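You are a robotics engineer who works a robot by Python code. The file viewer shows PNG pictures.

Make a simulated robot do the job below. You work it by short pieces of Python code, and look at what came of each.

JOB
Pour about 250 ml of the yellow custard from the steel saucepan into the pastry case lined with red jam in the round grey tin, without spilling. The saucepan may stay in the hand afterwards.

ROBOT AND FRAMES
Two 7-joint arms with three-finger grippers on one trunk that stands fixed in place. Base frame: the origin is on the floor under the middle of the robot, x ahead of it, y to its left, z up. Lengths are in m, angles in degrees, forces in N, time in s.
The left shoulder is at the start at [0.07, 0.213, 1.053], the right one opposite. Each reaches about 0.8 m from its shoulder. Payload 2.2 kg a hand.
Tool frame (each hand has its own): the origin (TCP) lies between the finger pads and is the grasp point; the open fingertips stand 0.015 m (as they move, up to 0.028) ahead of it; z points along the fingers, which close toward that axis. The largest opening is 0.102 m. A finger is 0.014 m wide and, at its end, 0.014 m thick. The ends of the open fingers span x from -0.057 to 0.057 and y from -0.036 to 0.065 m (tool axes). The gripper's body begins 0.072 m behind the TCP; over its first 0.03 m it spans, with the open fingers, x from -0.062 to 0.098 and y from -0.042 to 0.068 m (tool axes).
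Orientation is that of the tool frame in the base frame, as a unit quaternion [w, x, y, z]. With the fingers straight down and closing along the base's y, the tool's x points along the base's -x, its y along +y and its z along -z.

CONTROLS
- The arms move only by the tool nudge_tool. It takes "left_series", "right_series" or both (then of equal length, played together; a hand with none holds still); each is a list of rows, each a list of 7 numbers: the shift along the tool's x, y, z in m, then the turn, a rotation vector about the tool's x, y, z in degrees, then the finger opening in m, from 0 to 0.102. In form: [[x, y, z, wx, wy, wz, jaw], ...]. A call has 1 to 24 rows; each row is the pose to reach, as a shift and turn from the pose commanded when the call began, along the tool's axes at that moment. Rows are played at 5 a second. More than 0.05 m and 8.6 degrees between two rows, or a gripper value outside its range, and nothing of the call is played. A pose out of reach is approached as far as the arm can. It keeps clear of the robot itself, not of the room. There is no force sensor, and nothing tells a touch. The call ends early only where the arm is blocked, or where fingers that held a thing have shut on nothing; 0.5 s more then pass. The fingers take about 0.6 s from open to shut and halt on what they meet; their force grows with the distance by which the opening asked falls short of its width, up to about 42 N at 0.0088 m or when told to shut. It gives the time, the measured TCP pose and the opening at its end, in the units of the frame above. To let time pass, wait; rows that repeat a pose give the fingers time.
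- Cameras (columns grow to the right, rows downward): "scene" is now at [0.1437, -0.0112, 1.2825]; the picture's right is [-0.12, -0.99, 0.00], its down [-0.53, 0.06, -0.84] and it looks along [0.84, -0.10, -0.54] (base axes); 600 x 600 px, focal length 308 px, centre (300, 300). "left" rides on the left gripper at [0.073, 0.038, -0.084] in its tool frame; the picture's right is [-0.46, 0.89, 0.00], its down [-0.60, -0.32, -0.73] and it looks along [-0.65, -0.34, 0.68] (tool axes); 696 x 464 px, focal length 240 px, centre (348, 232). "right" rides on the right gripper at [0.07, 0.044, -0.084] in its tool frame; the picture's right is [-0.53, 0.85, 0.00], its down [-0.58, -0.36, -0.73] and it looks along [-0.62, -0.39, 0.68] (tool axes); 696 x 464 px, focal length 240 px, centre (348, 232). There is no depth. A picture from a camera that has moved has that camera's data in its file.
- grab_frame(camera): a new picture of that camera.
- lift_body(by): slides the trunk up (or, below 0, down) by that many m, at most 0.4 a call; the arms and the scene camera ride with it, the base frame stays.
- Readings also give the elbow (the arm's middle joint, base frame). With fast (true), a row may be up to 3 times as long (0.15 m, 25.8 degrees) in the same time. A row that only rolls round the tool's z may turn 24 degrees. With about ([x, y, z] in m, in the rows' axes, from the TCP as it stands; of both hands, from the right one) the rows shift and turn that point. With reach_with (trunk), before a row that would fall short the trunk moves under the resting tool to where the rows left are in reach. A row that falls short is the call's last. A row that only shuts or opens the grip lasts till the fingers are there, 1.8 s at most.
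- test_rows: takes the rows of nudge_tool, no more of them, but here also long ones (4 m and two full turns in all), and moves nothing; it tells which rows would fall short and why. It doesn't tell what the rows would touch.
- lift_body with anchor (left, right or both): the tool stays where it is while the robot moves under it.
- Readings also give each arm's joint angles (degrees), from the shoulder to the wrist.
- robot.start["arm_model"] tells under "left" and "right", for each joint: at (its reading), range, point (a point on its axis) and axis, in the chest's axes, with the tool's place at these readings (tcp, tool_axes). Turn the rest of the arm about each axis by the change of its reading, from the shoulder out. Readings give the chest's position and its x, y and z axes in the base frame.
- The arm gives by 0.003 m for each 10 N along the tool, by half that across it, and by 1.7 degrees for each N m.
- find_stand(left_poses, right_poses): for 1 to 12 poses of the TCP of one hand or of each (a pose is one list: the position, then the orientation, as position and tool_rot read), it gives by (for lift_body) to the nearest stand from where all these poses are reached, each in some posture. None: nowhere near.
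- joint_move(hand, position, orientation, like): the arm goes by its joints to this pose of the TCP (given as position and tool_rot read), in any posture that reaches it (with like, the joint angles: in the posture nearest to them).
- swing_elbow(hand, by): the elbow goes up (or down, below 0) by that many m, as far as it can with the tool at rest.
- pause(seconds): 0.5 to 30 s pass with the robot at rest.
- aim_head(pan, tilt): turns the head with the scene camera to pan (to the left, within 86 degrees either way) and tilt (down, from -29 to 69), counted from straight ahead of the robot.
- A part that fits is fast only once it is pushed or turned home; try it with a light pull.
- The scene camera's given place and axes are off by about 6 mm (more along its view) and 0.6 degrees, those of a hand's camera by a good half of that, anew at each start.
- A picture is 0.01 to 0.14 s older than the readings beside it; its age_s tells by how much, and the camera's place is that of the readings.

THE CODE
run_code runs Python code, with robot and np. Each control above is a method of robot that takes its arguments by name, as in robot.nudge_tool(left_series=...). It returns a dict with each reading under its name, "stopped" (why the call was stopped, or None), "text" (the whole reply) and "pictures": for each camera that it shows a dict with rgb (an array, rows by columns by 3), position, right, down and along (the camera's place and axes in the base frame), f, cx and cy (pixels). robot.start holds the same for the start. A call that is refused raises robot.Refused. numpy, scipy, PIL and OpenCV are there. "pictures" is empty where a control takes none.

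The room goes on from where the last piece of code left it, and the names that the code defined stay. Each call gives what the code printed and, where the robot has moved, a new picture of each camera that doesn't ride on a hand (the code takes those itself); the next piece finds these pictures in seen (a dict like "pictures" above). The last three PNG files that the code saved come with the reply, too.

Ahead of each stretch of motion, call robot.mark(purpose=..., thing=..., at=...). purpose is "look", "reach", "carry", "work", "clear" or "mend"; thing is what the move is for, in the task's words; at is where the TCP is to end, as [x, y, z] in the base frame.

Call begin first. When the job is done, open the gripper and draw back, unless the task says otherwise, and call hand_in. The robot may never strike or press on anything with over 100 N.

Request:
begin()

```text
The code runs in /workdir/runs/start0.
t: 0.0
left_position: [0.4457, 0.173, 1.2415]
left_tool_rot: [0.0, 0.0, 1.0, -0.001]
left_gripper_width: 0.0997
left_joint angles: [154.6, 11.5, -138.8, 49.0, 152.5, -115.2, 23.3]
left_elbow: [0.2189, 0.2576, 1.3142]
right_position: [0.5124, -0.256, 1.1925]
right_tool_rot: [0.0, 0.0, 1.0, 0.001]
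right_gripper_width: 0.0996
right_joint angles: [141.0, 17.7, -133.5, 37.6, -43.2, 115.2, -168.5]
right_elbow: [0.2689, -0.2857, 1.2669]
trunk travel left (down, up): [-0.59, 0.35]
chest position: [0.0009, 0.0003, 1.0522]
chest axes: [[1.0, 0.0, 0.0], [0.0, 1.0, 0.0], [0.0, 0.0, 1.0]]
head pan, tilt: [-6.8, 32.4]
at 0 s; pictures: scene
```

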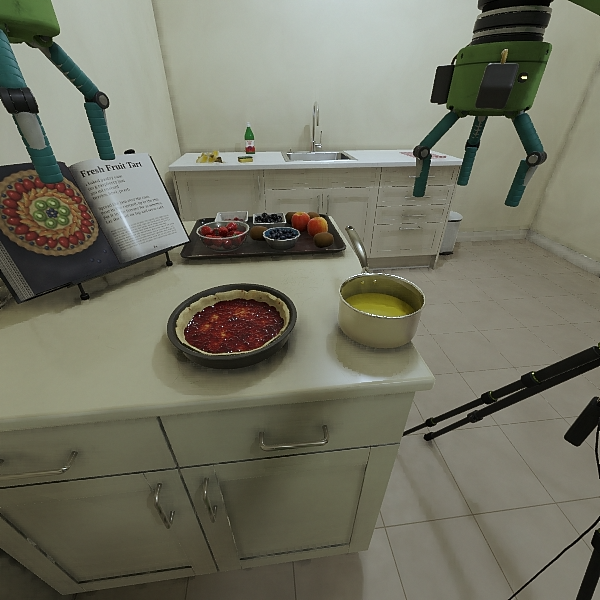

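```python
import numpy as np, cv2
from PIL import Image
print(robot.start.keys())
print(robot.start['arm_model'])
P={}
for c in ['scene','left','right']:
    r=robot.grab_frame(camera=c)
    p=r['pictures'][c]; P[c]=p
    print(c,{k:v for k,v in p.items() if k!='rgb'})
    Image.fromarray(p['rgb']).save(c+'0.png')
im=Image.fromarray(P['scene']['rgb']).crop((150,200,450,400)).resize((1500,1000),Image.LANCZOS); im.save('scene0z.png')
```

```text
dict_keys(['stopped', 'text', 't', 'left_position', 'left_tool_rot', 'left_gripper_width', 'left_joint angles', 'left_elbow', 'right_position', 'right_tool_rot', 'right_gripper_width', 'right_joint angles', 'right_elbow', 'trunk travel left (down, up)', 'chest position', 'chest axes', 'head pan, tilt', 'pictures', 'arm_model'])
{'left': {'at': [154.59, 11.51, -138.85, 48.97, 152.49, -115.17, 23.25], 'range': [[-66.0, 170.0], [-23.0, 147.0], [-147.0, 147.0], [2.0, 144.0], [-164.0, 164.0], [-115.0, 115.0], [-172.0, 172.0]], 'point': [[0.07, 0.1462, 0.0], [0.07, 0.2133, 0.0], [0.1081, 0.2313, 0.0801], [0.218, 0.2549, 0.2611], [0.2873, 0.2398, 0.3221], [0.4447, 0.1725, 0.4029], [0.4448, 0.1724, 0.3479]], 'axis': [[0.0, -1.0, 0.0], [-0.9033, 0.0, 0.4291], [-0.4205, -0.1996, -0.8851], [0.5299, 0.7378, -0.4181], [-0.8316, 0.3554, -0.4267], [-0.3932, -0.9194, 0.0004], [-0.0013, 0.001, 1.0]], 'slides': [False, False, False, False, False, False, False], 'tcp': [0.445, 0.1723, 0.1894], 'tool_axes': [[-1.0, -0.0017, -0.0013], [-0.0017, 1.0, -0.001], [0.0013, -0.001, -1.0]]}, 'right': {'at': [140.97, 17.74, -133.54, 37.59, -43.23, 115.16, -168.53], 'range': [[-66.0, 170.0], [-23.0, 147.0], [-147.0, 147.0], [2.0, 144.0], [-164.0, 164.0], [-115.0, 115.0], [-172.0, 172.0]], 'point': [[0.07, -0.1462, 0.0], [0.07, -0.2133, 0.0], [0.1243, -0.2409, 0.0669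], [0.2703, -0.2854, 0.2156], [0.3444, -0.2904, 0.2725], [0.5122, -0.2564, 0.3533], [0.5123, -0.2564, 0.2983]], 'axis': [[0.0, -1.0, 0.0], [0.7768, 0.0, -0.6297], [0.5998, -0.3047, 0.7399], [-0.4309, 0.6561, 0.6195], [0.8865, 0.1796, 0.4264], [-0.1985, 0.9801, -0.0001], [0.0013, 0.0002, -1.0]], 'slides': [False, False, False, False, False, False, False], 'tcp': [0.5125, -0.2564, 0.1398], 'tool_axes': [[-1.0, 0.0004, -0.0013], [0.0004, 1.0, 0.0002], [0.0013, 0.0002, -1.0]]}}
scene {'position': array([ 0.1437, -0.0112,  1.2825]), 'right': array([-0.1185, -0.993 ,  0.    ]), 'down': array([-0.5313,  0.0634, -0.8448]), 'along': array([ 0.8388, -0.1001, -0.5351]), 'f': 308.2, 'cx': 300.0, 'cy': 300.0, 'age_s': 0.027}
left {'position': array([0.3705, 0.2087, 1.3274]), 'right': array([ 4.637e-01,  8.859e-01, -8.000e-04]), 'down': array([ 0.6044, -0.3157,  0.7315]), 'along': array([ 0.6478, -0.3397, -0.6819]), 'f': 239.5, 'cx': 348.0, 'cy': 232.0, 'age_s': 0.03}
right {'position': array([ 0.4434, -0.2118,  1.2758]), 'right': array([0.5343, 0.8453, 0.0018]), 'down': array([ 0.5753, -0.3652,  0.7319]), 'along': array([ 0.6193, -0.3901, -0.6814]), 'f': 239.5, 'cx': 348.0, 'cy': 232.0, 'age_s': 0.047}
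at 0 s; pictures: left0.png, right0.png, scene0z.png
```

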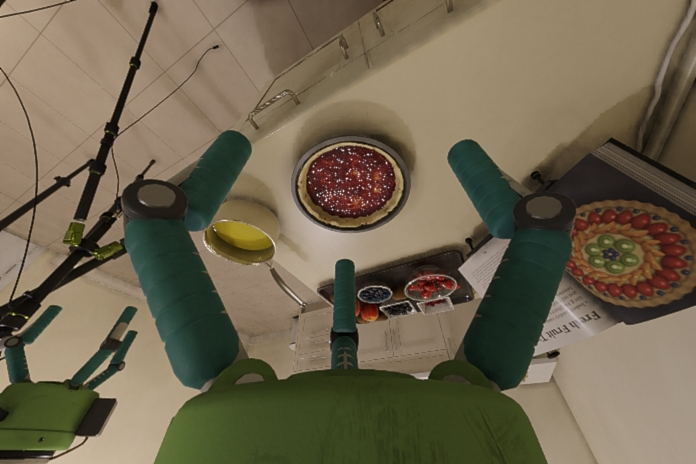

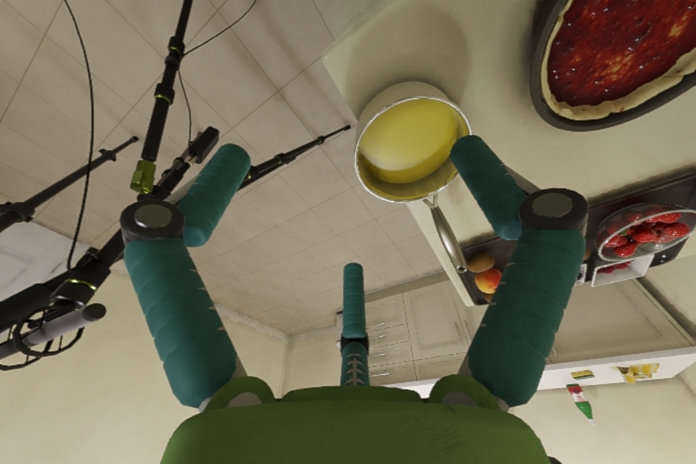

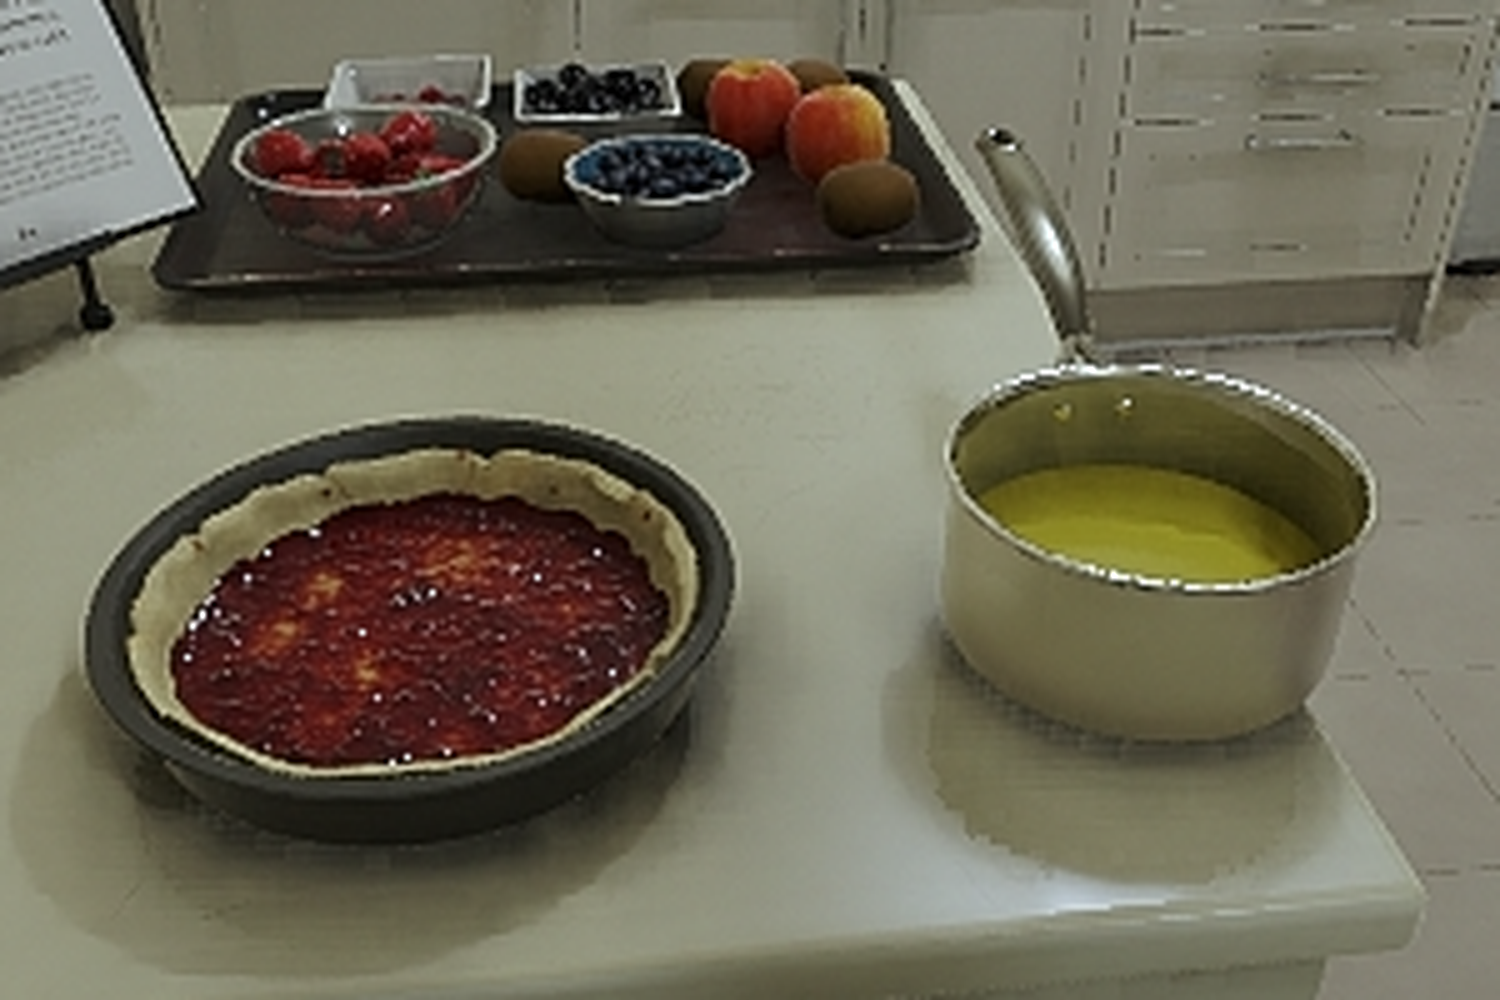

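```python
from PIL import ImageDraw
def grab(c,n=4):
    ps=[robot.grab_frame(camera=c)['pictures'][c] for _ in range(n)]
    p=dict(ps[-1]); p['rgb']=np.mean([q['rgb'].astype(float) for q in ps],0).round().astype(np.uint8)
    return p
def zoom(p,box,s,name,pts=None,grid=10,gain=1.0):
    a=np.clip(p['rgb'].astype(float)*gain,0,255).astype(np.uint8)
    im=Image.fromarray(a).crop(box).resize(((box[2]-box[0])*s,(box[3]-box[1])*s),Image.BICUBIC)
    d=ImageDraw.Draw(im)
    if grid:
        for x in range((box[0]//grid+1)*grid,box[2],grid):
            d.line([((x-box[0])*s,0),((x-box[0])*s,8)],fill=(0,255,255)); d.text(((x-box[0])*s-8,10),str(x),fill=(0,255,255))
            for y in range((box[1]//grid+1)*grid,box[3],grid):
                d.point([((x-box[0])*s+i,(y-box[1])*s+j) for i in (0,1) for j in (0,1)],fill=(0,255,255))
        for y in range((box[1]//grid+1)*grid,box[3],grid):
            d.line([(0,(y-box[1])*s),(8,(y-box[1])*s)],fill=(0,255,255)); d.text((10,(y-box[1])*s-5),str(y),fill=(0,255,255))
    if pts is not None:
        for q in pts:
            x=(q[0]-box[0])*s;y=(q[1]-box[1])*s
            d.ellipse([x-1.5,y-1.5,x+1.5,y+1.5],fill=(255,0,255))
    im.save(name); return im
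def ray(p,u,v):
    d=p['along']+p['right']*(u-p['cx'])/p['f']+p['down']*(v-p['cy'])/p['f']
    return np.array(p['position']),d/np.linalg.norm(d)
def proj(p,X):
    X=np.atleast_2d(X)-p['position']; z=X@p['along']
    return np.c_[p['cx']+p['f']*(X@p['right'])/z,p['cy']+p['f']*(X@p['down'])/z]
def tri(obs):
    A=np.zeros((3,3));b=np.zeros(3)
    for p,u,v in obs:
        o,d=ray(p,u,v);M=np.eye(3)-np.outer(d,d);A+=M;b+=M@o
    X=np.linalg.solve(A,b)
    return X,[ (proj(p,X)[0]-[u,v]).round(1) for p,u,v in obs]
def onz(p,u,v,z):
    o,d=ray(p,u,v);return o+d*(z-o[2])/d[2]
np.set_printoptions(precision=4,suppress=True)
P={c:grab(c) for c in ['scene','left','right']}
zoom(P['scene'],(320,215,445,355),8,'a.png',gain=1.2)
zoom(P['right'],(340,70,500,285),6,'b.png',gain=1.2)
zoom(P['left'],(190,185,325,320),8,'c.png',gain=1.2)
```

```text
at 0 s; pictures: a.png, b.png, c.png
```

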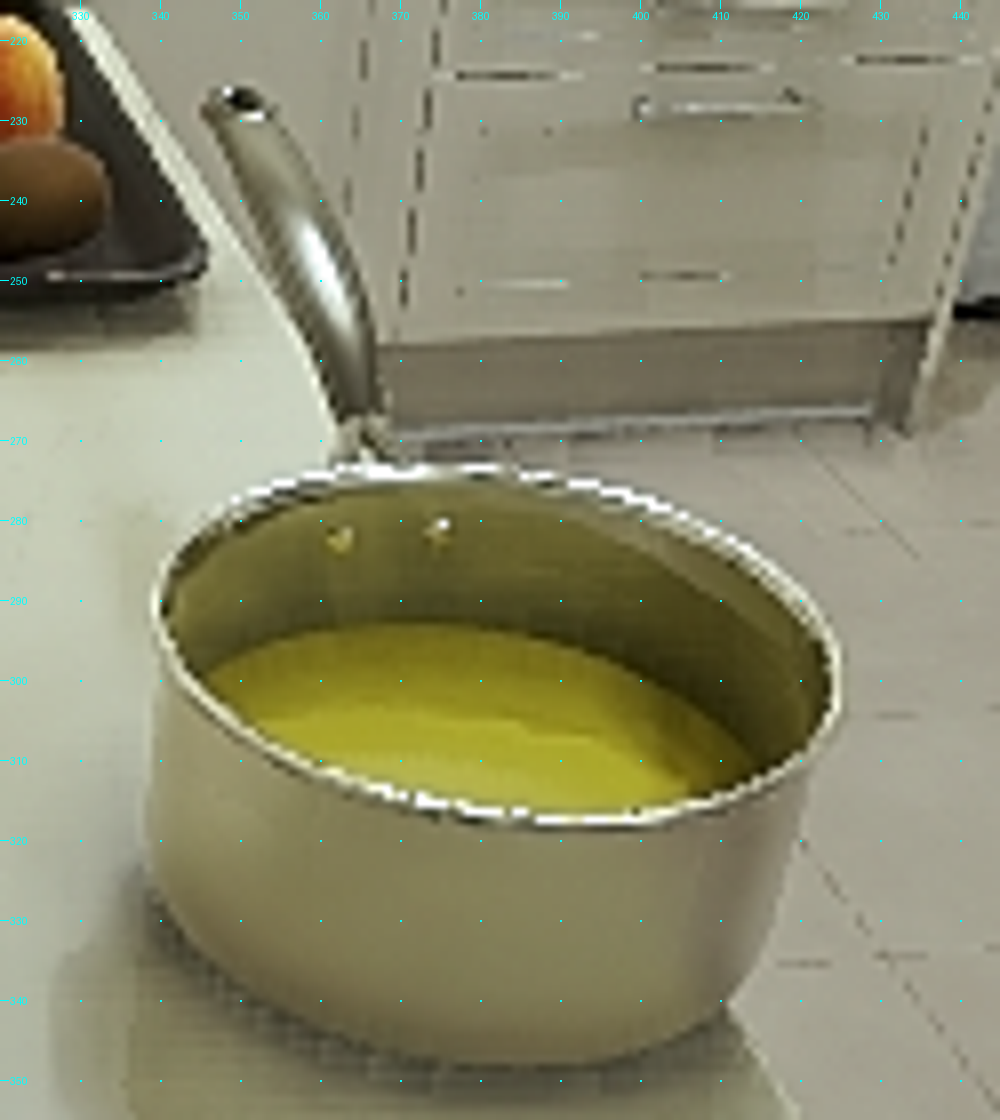

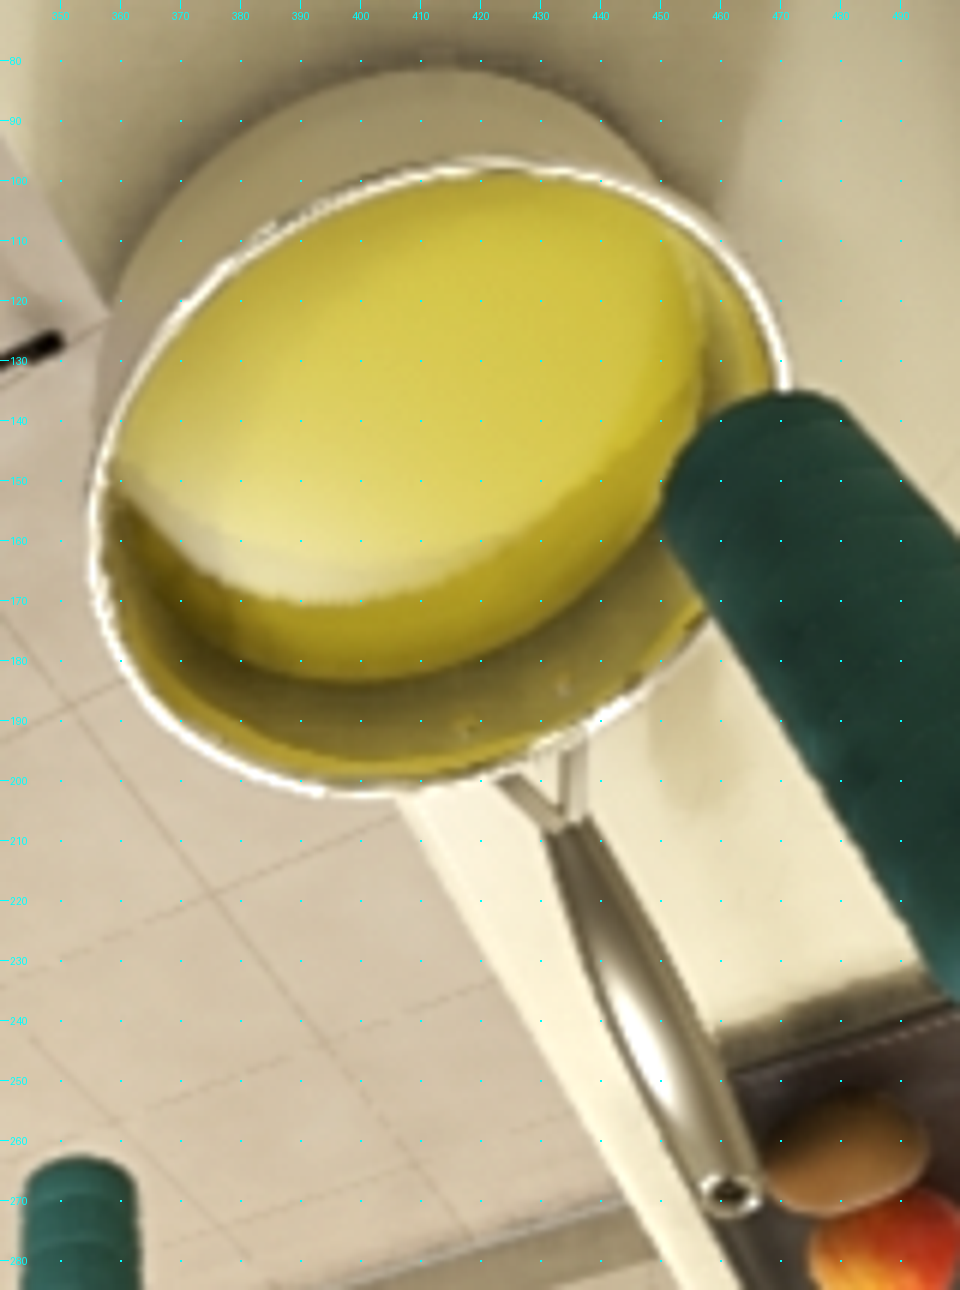

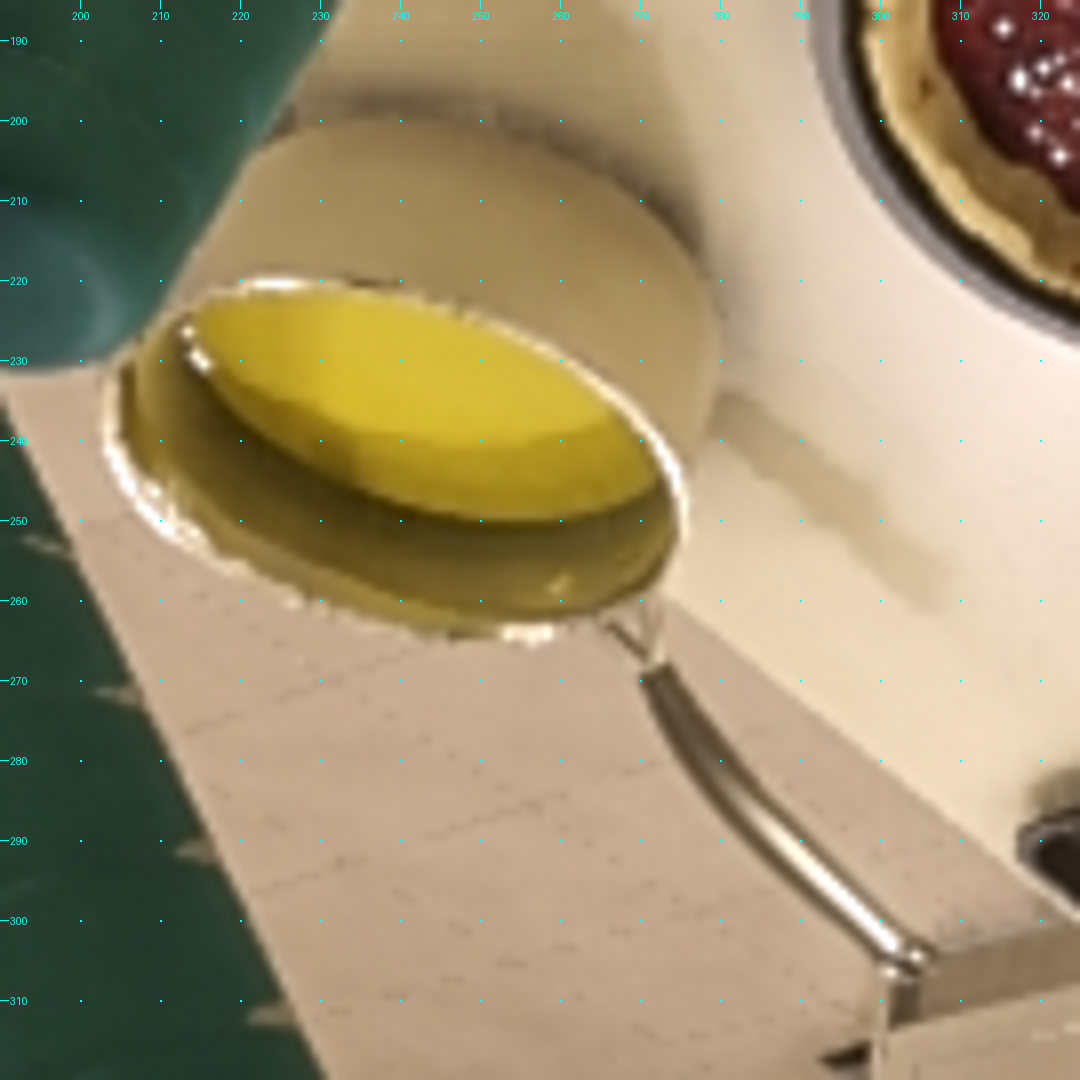

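```python
from scipy.optimize import least_squares
S,L,Rr=P['scene'],P['left'],P['right']
def Z(pts,box,s): return np.array(pts,float)/s+np.array(box[:2])
rimS=Z([(157,600),(175,555),(240,502),(300,481),(400,469),(500,472),(600,491),(700,528),(780,581),(825,632),(838,675),(825,725),(770,778),(700,808),(620,821),(540,820),(430,803),(330,772),(250,730),(185,670)],(320,215),8)
rimR=Z([(93,540),(105,450),(170,330),(260,240),(380,180),(490,162),(600,180),(700,232),(760,300),(785,380),(640,693),(590,725),(480,772),(350,795),(260,780),(170,725),(110,640)],(340,70),6)
rimL=Z([(108,420),(120,470),(170,525),(300,600),(430,634),(530,635),(620,612),(675,555),(685,510),(665,450),(600,385),(500,328),(400,295),(280,284),(200,297)],(190,185),8)
def circfit(obs,x0,fixz=None):
    def res(x):
        out=[]
        z=x[2] if fixz is None else fixz
        th=np.linspace(0,2*np.pi,1441)
        C=np.c_[x[0]+x[3]*np.cos(th),x[1]+x[3]*np.sin(th),np.full_like(th,z)]
        for p,pts in obs:
            q=proj(p,C)
            for a in pts:
                d=np.linalg.norm(q-a,axis=1);i=min(d.argmin(),len(q)-2)
                t=q[i+1]-q[i];t/=np.linalg.norm(t)
                out.append(t[0]*(a-q[i])[1]-t[1]*(a-q[i])[0])
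        return np.array(out)
    r=least_squares(res,x0,diff_step=1e-4)
    return r.x,np.sqrt(np.mean(r.fun**2))
for o in [[(S,rimS),(Rr,rimR),(L,rimL)],[(S,rimS),(Rr,rimR)],[(L,rimL),(Rr,rimR)],[(S,rimS),(L,rimL)]]:
    print(circfit(o,[0.58,-0.22,0.96,0.08]))
hole=tri([(S,*Z((240,100),(320,215),8)),(Rr,*Z((731,1193),(340,70),6)),(L,*Z((905,960),(190,185),8))]);print('hole',hole)
neck=tri([(S,*Z((360,420),(320,215),8)),(Rr,*Z((567,828),(340,70),6)),(L,*Z((653,670),(190,185),8))]);print('neck',neck)
print('rivet',tri([(S,*Z((340,540),(320,215),8)),(Rr,*Z((565,685),(340,70),6))]),tri([(S,*Z((440,528),(320,215),8)),(Rr,*Z((467,728),(340,70),6)),(L,*Z((558,584),(190,185),8))]))
zoom(S,(160,275,305,375),8,'a.png',gain=1.3)
zoom(Rr,(515,0,696,140),6,'b.png',gain=1.3)
zoom(L,(285,125,420,240),8,'c.png',gain=1.3)
```

```text
(array([ 0.6466, -0.2313,  0.9619,  0.0821]), np.float64(1.854371271766493))
(array([ 0.6415, -0.2312,  0.9689,  0.0802]), np.float64(0.6966762439424424))
(array([ 0.6503, -0.2318,  0.9533,  0.0833]), np.float64(0.8629135490801955))
(array([ 0.648 , -0.2318,  0.9615,  0.0832]), np.float64(2.1824863924089937))
hole (array([ 0.914 , -0.2333,  0.9998]), [array([-1.4,  3.1]), array([0.4, 0.7]), array([-1.1,  2.4])])
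neck (array([ 0.7586, -0.232 ,  0.9611]), [array([-1.4,  2.5]), array([-0. ,  0.1]), array([-1. ,  2.2])])
rivet (array([ 0.7147, -0.2171,  0.9535]), [array([-0.1, -0.1]), array([-0.2, -0. ])]) (array([ 0.7215, -0.2455,  0.9451]), [array([-1.5,  2.5]), array([-0.1, -0. ]), array([-1. ,  2.3])])
at 0 s; pictures: a.png, b.png, c.png
```

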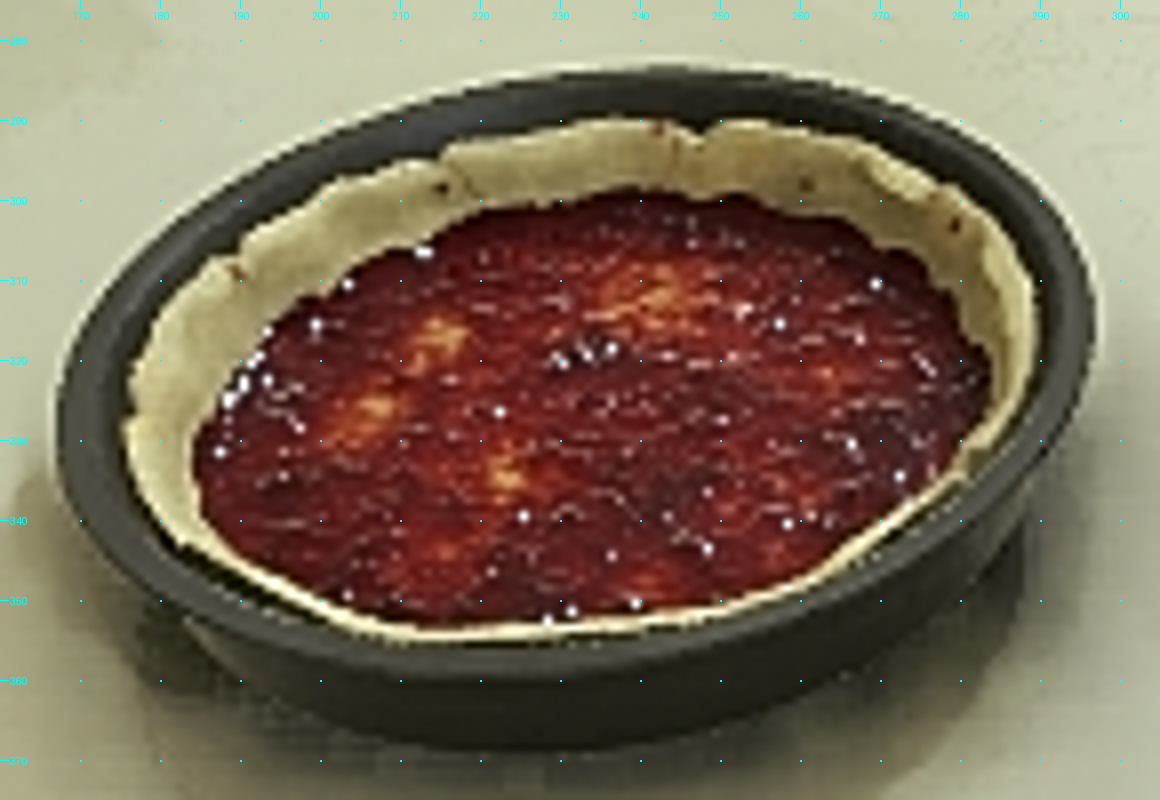

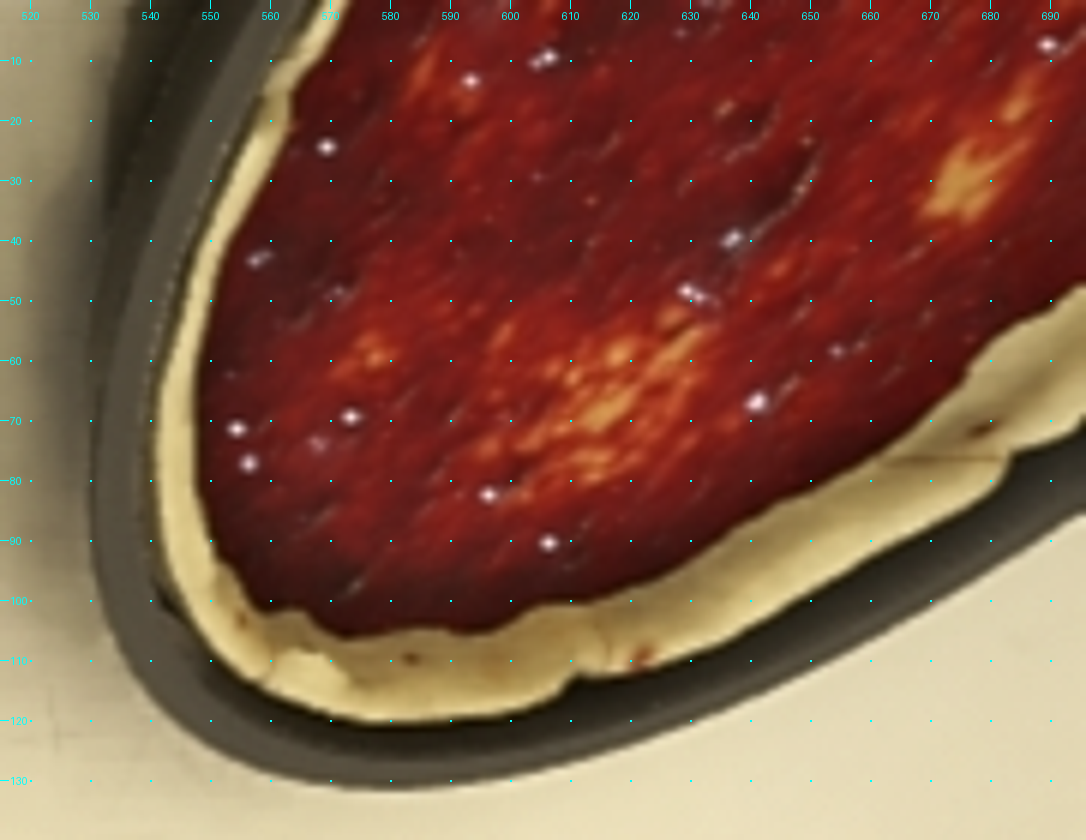

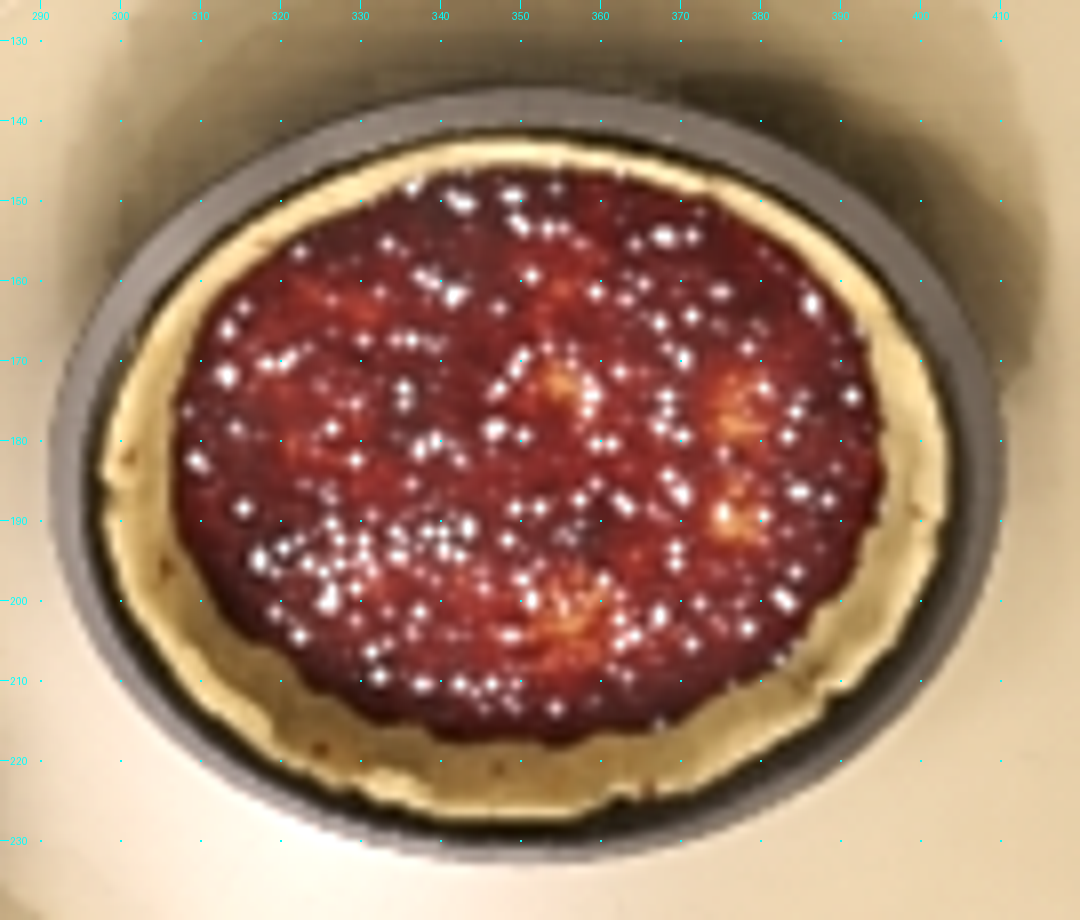

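```python
zoom(S,(170,100,380,275),6,'a.png',gain=1.3)
zoom(Rr,(440,160,696,440),5,'b.png',gain=1.3)
zoom(L,(290,230,520,380),6,'c.png',gain=1.3)
```

```text
at 0 s; pictures: a.png, b.png, c.png
```

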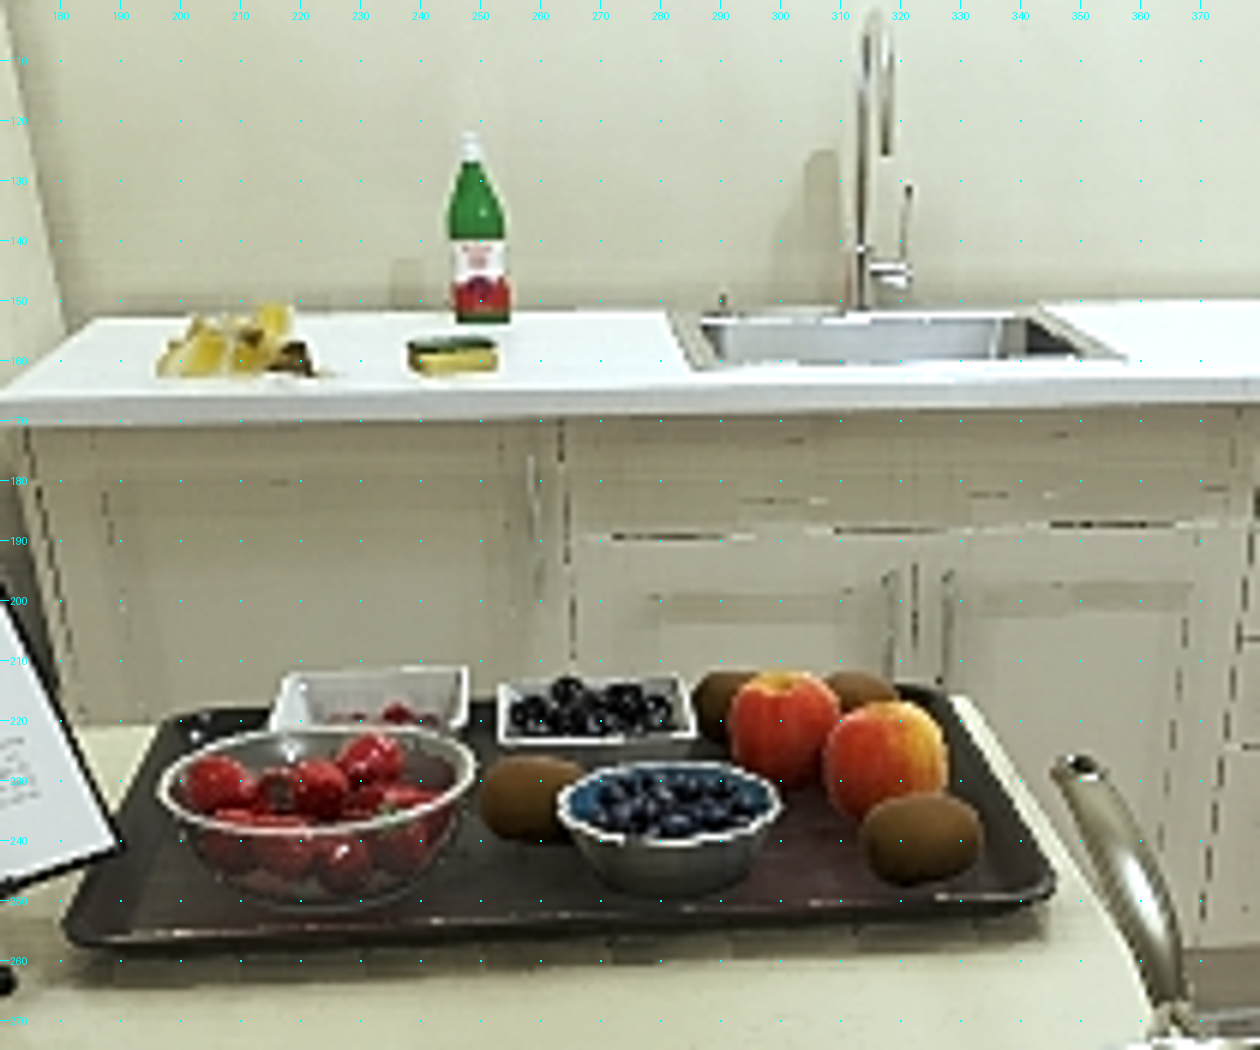

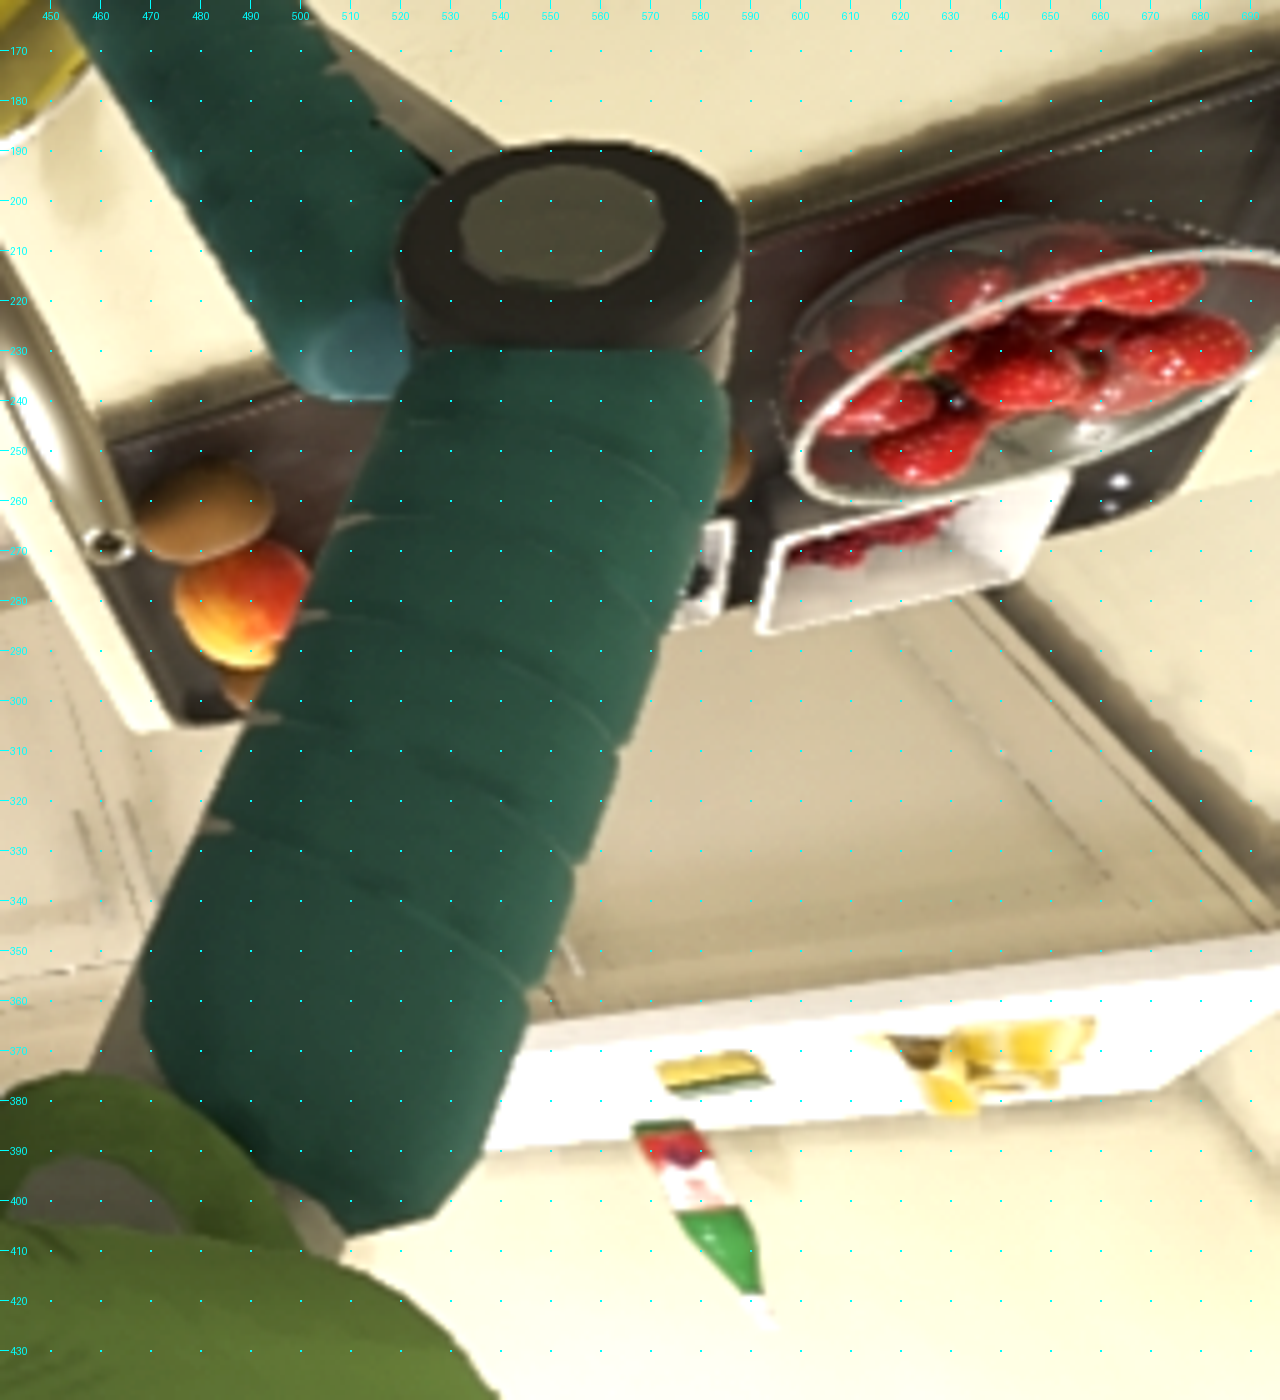

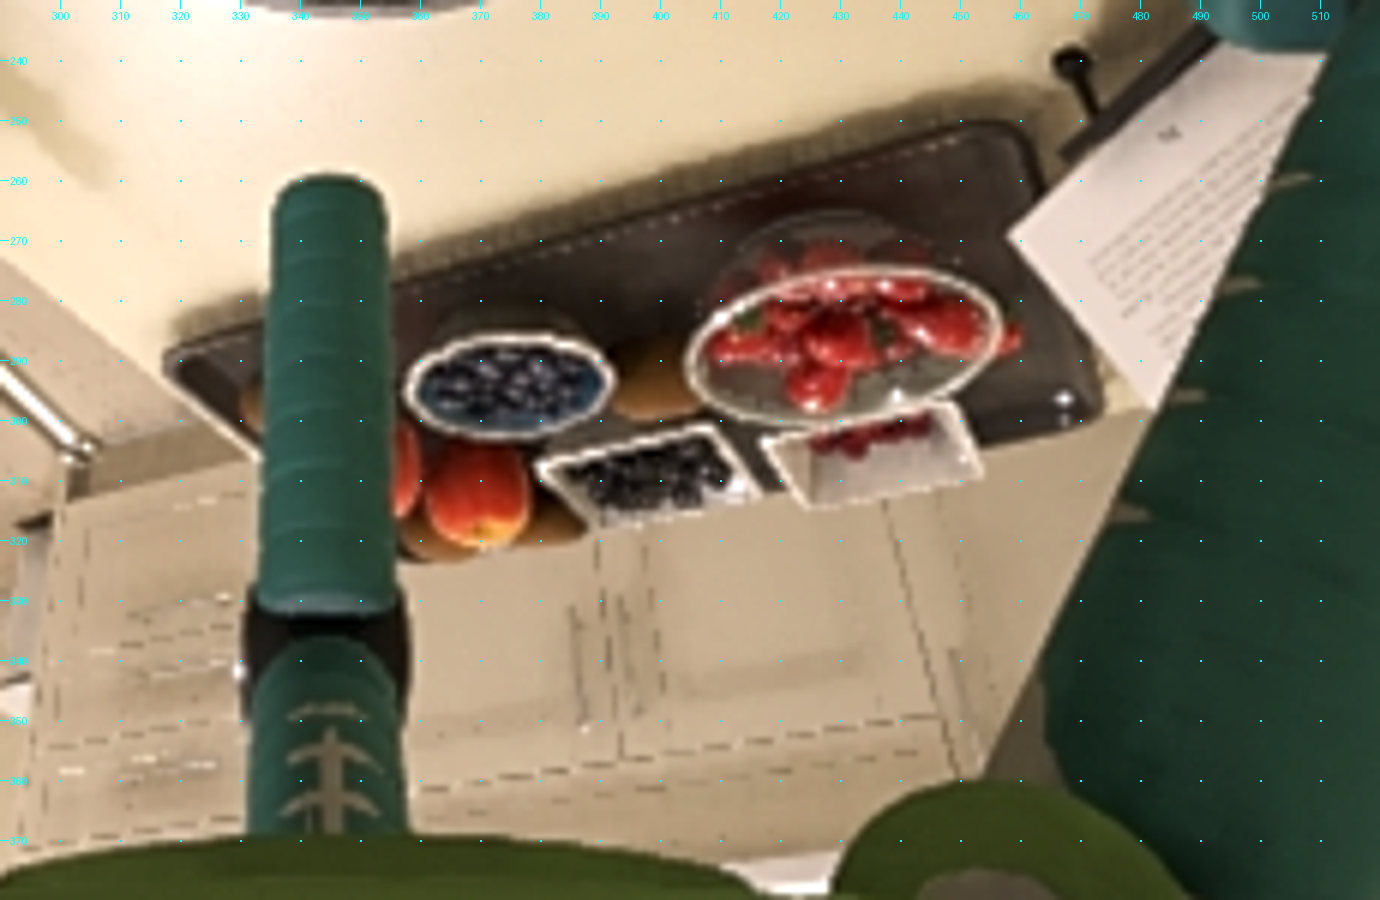

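```python
zoom(S,(240,330,450,470),6,'a.png',gain=1.3)
zoom(S,(390,20,570,220),6,'b.png',gain=1.3)
zoom(Rr,(290,0,420,130),6,'c.png',gain=1.3)
```

```text
at 0 s; pictures: a.png, b.png, c.png
```

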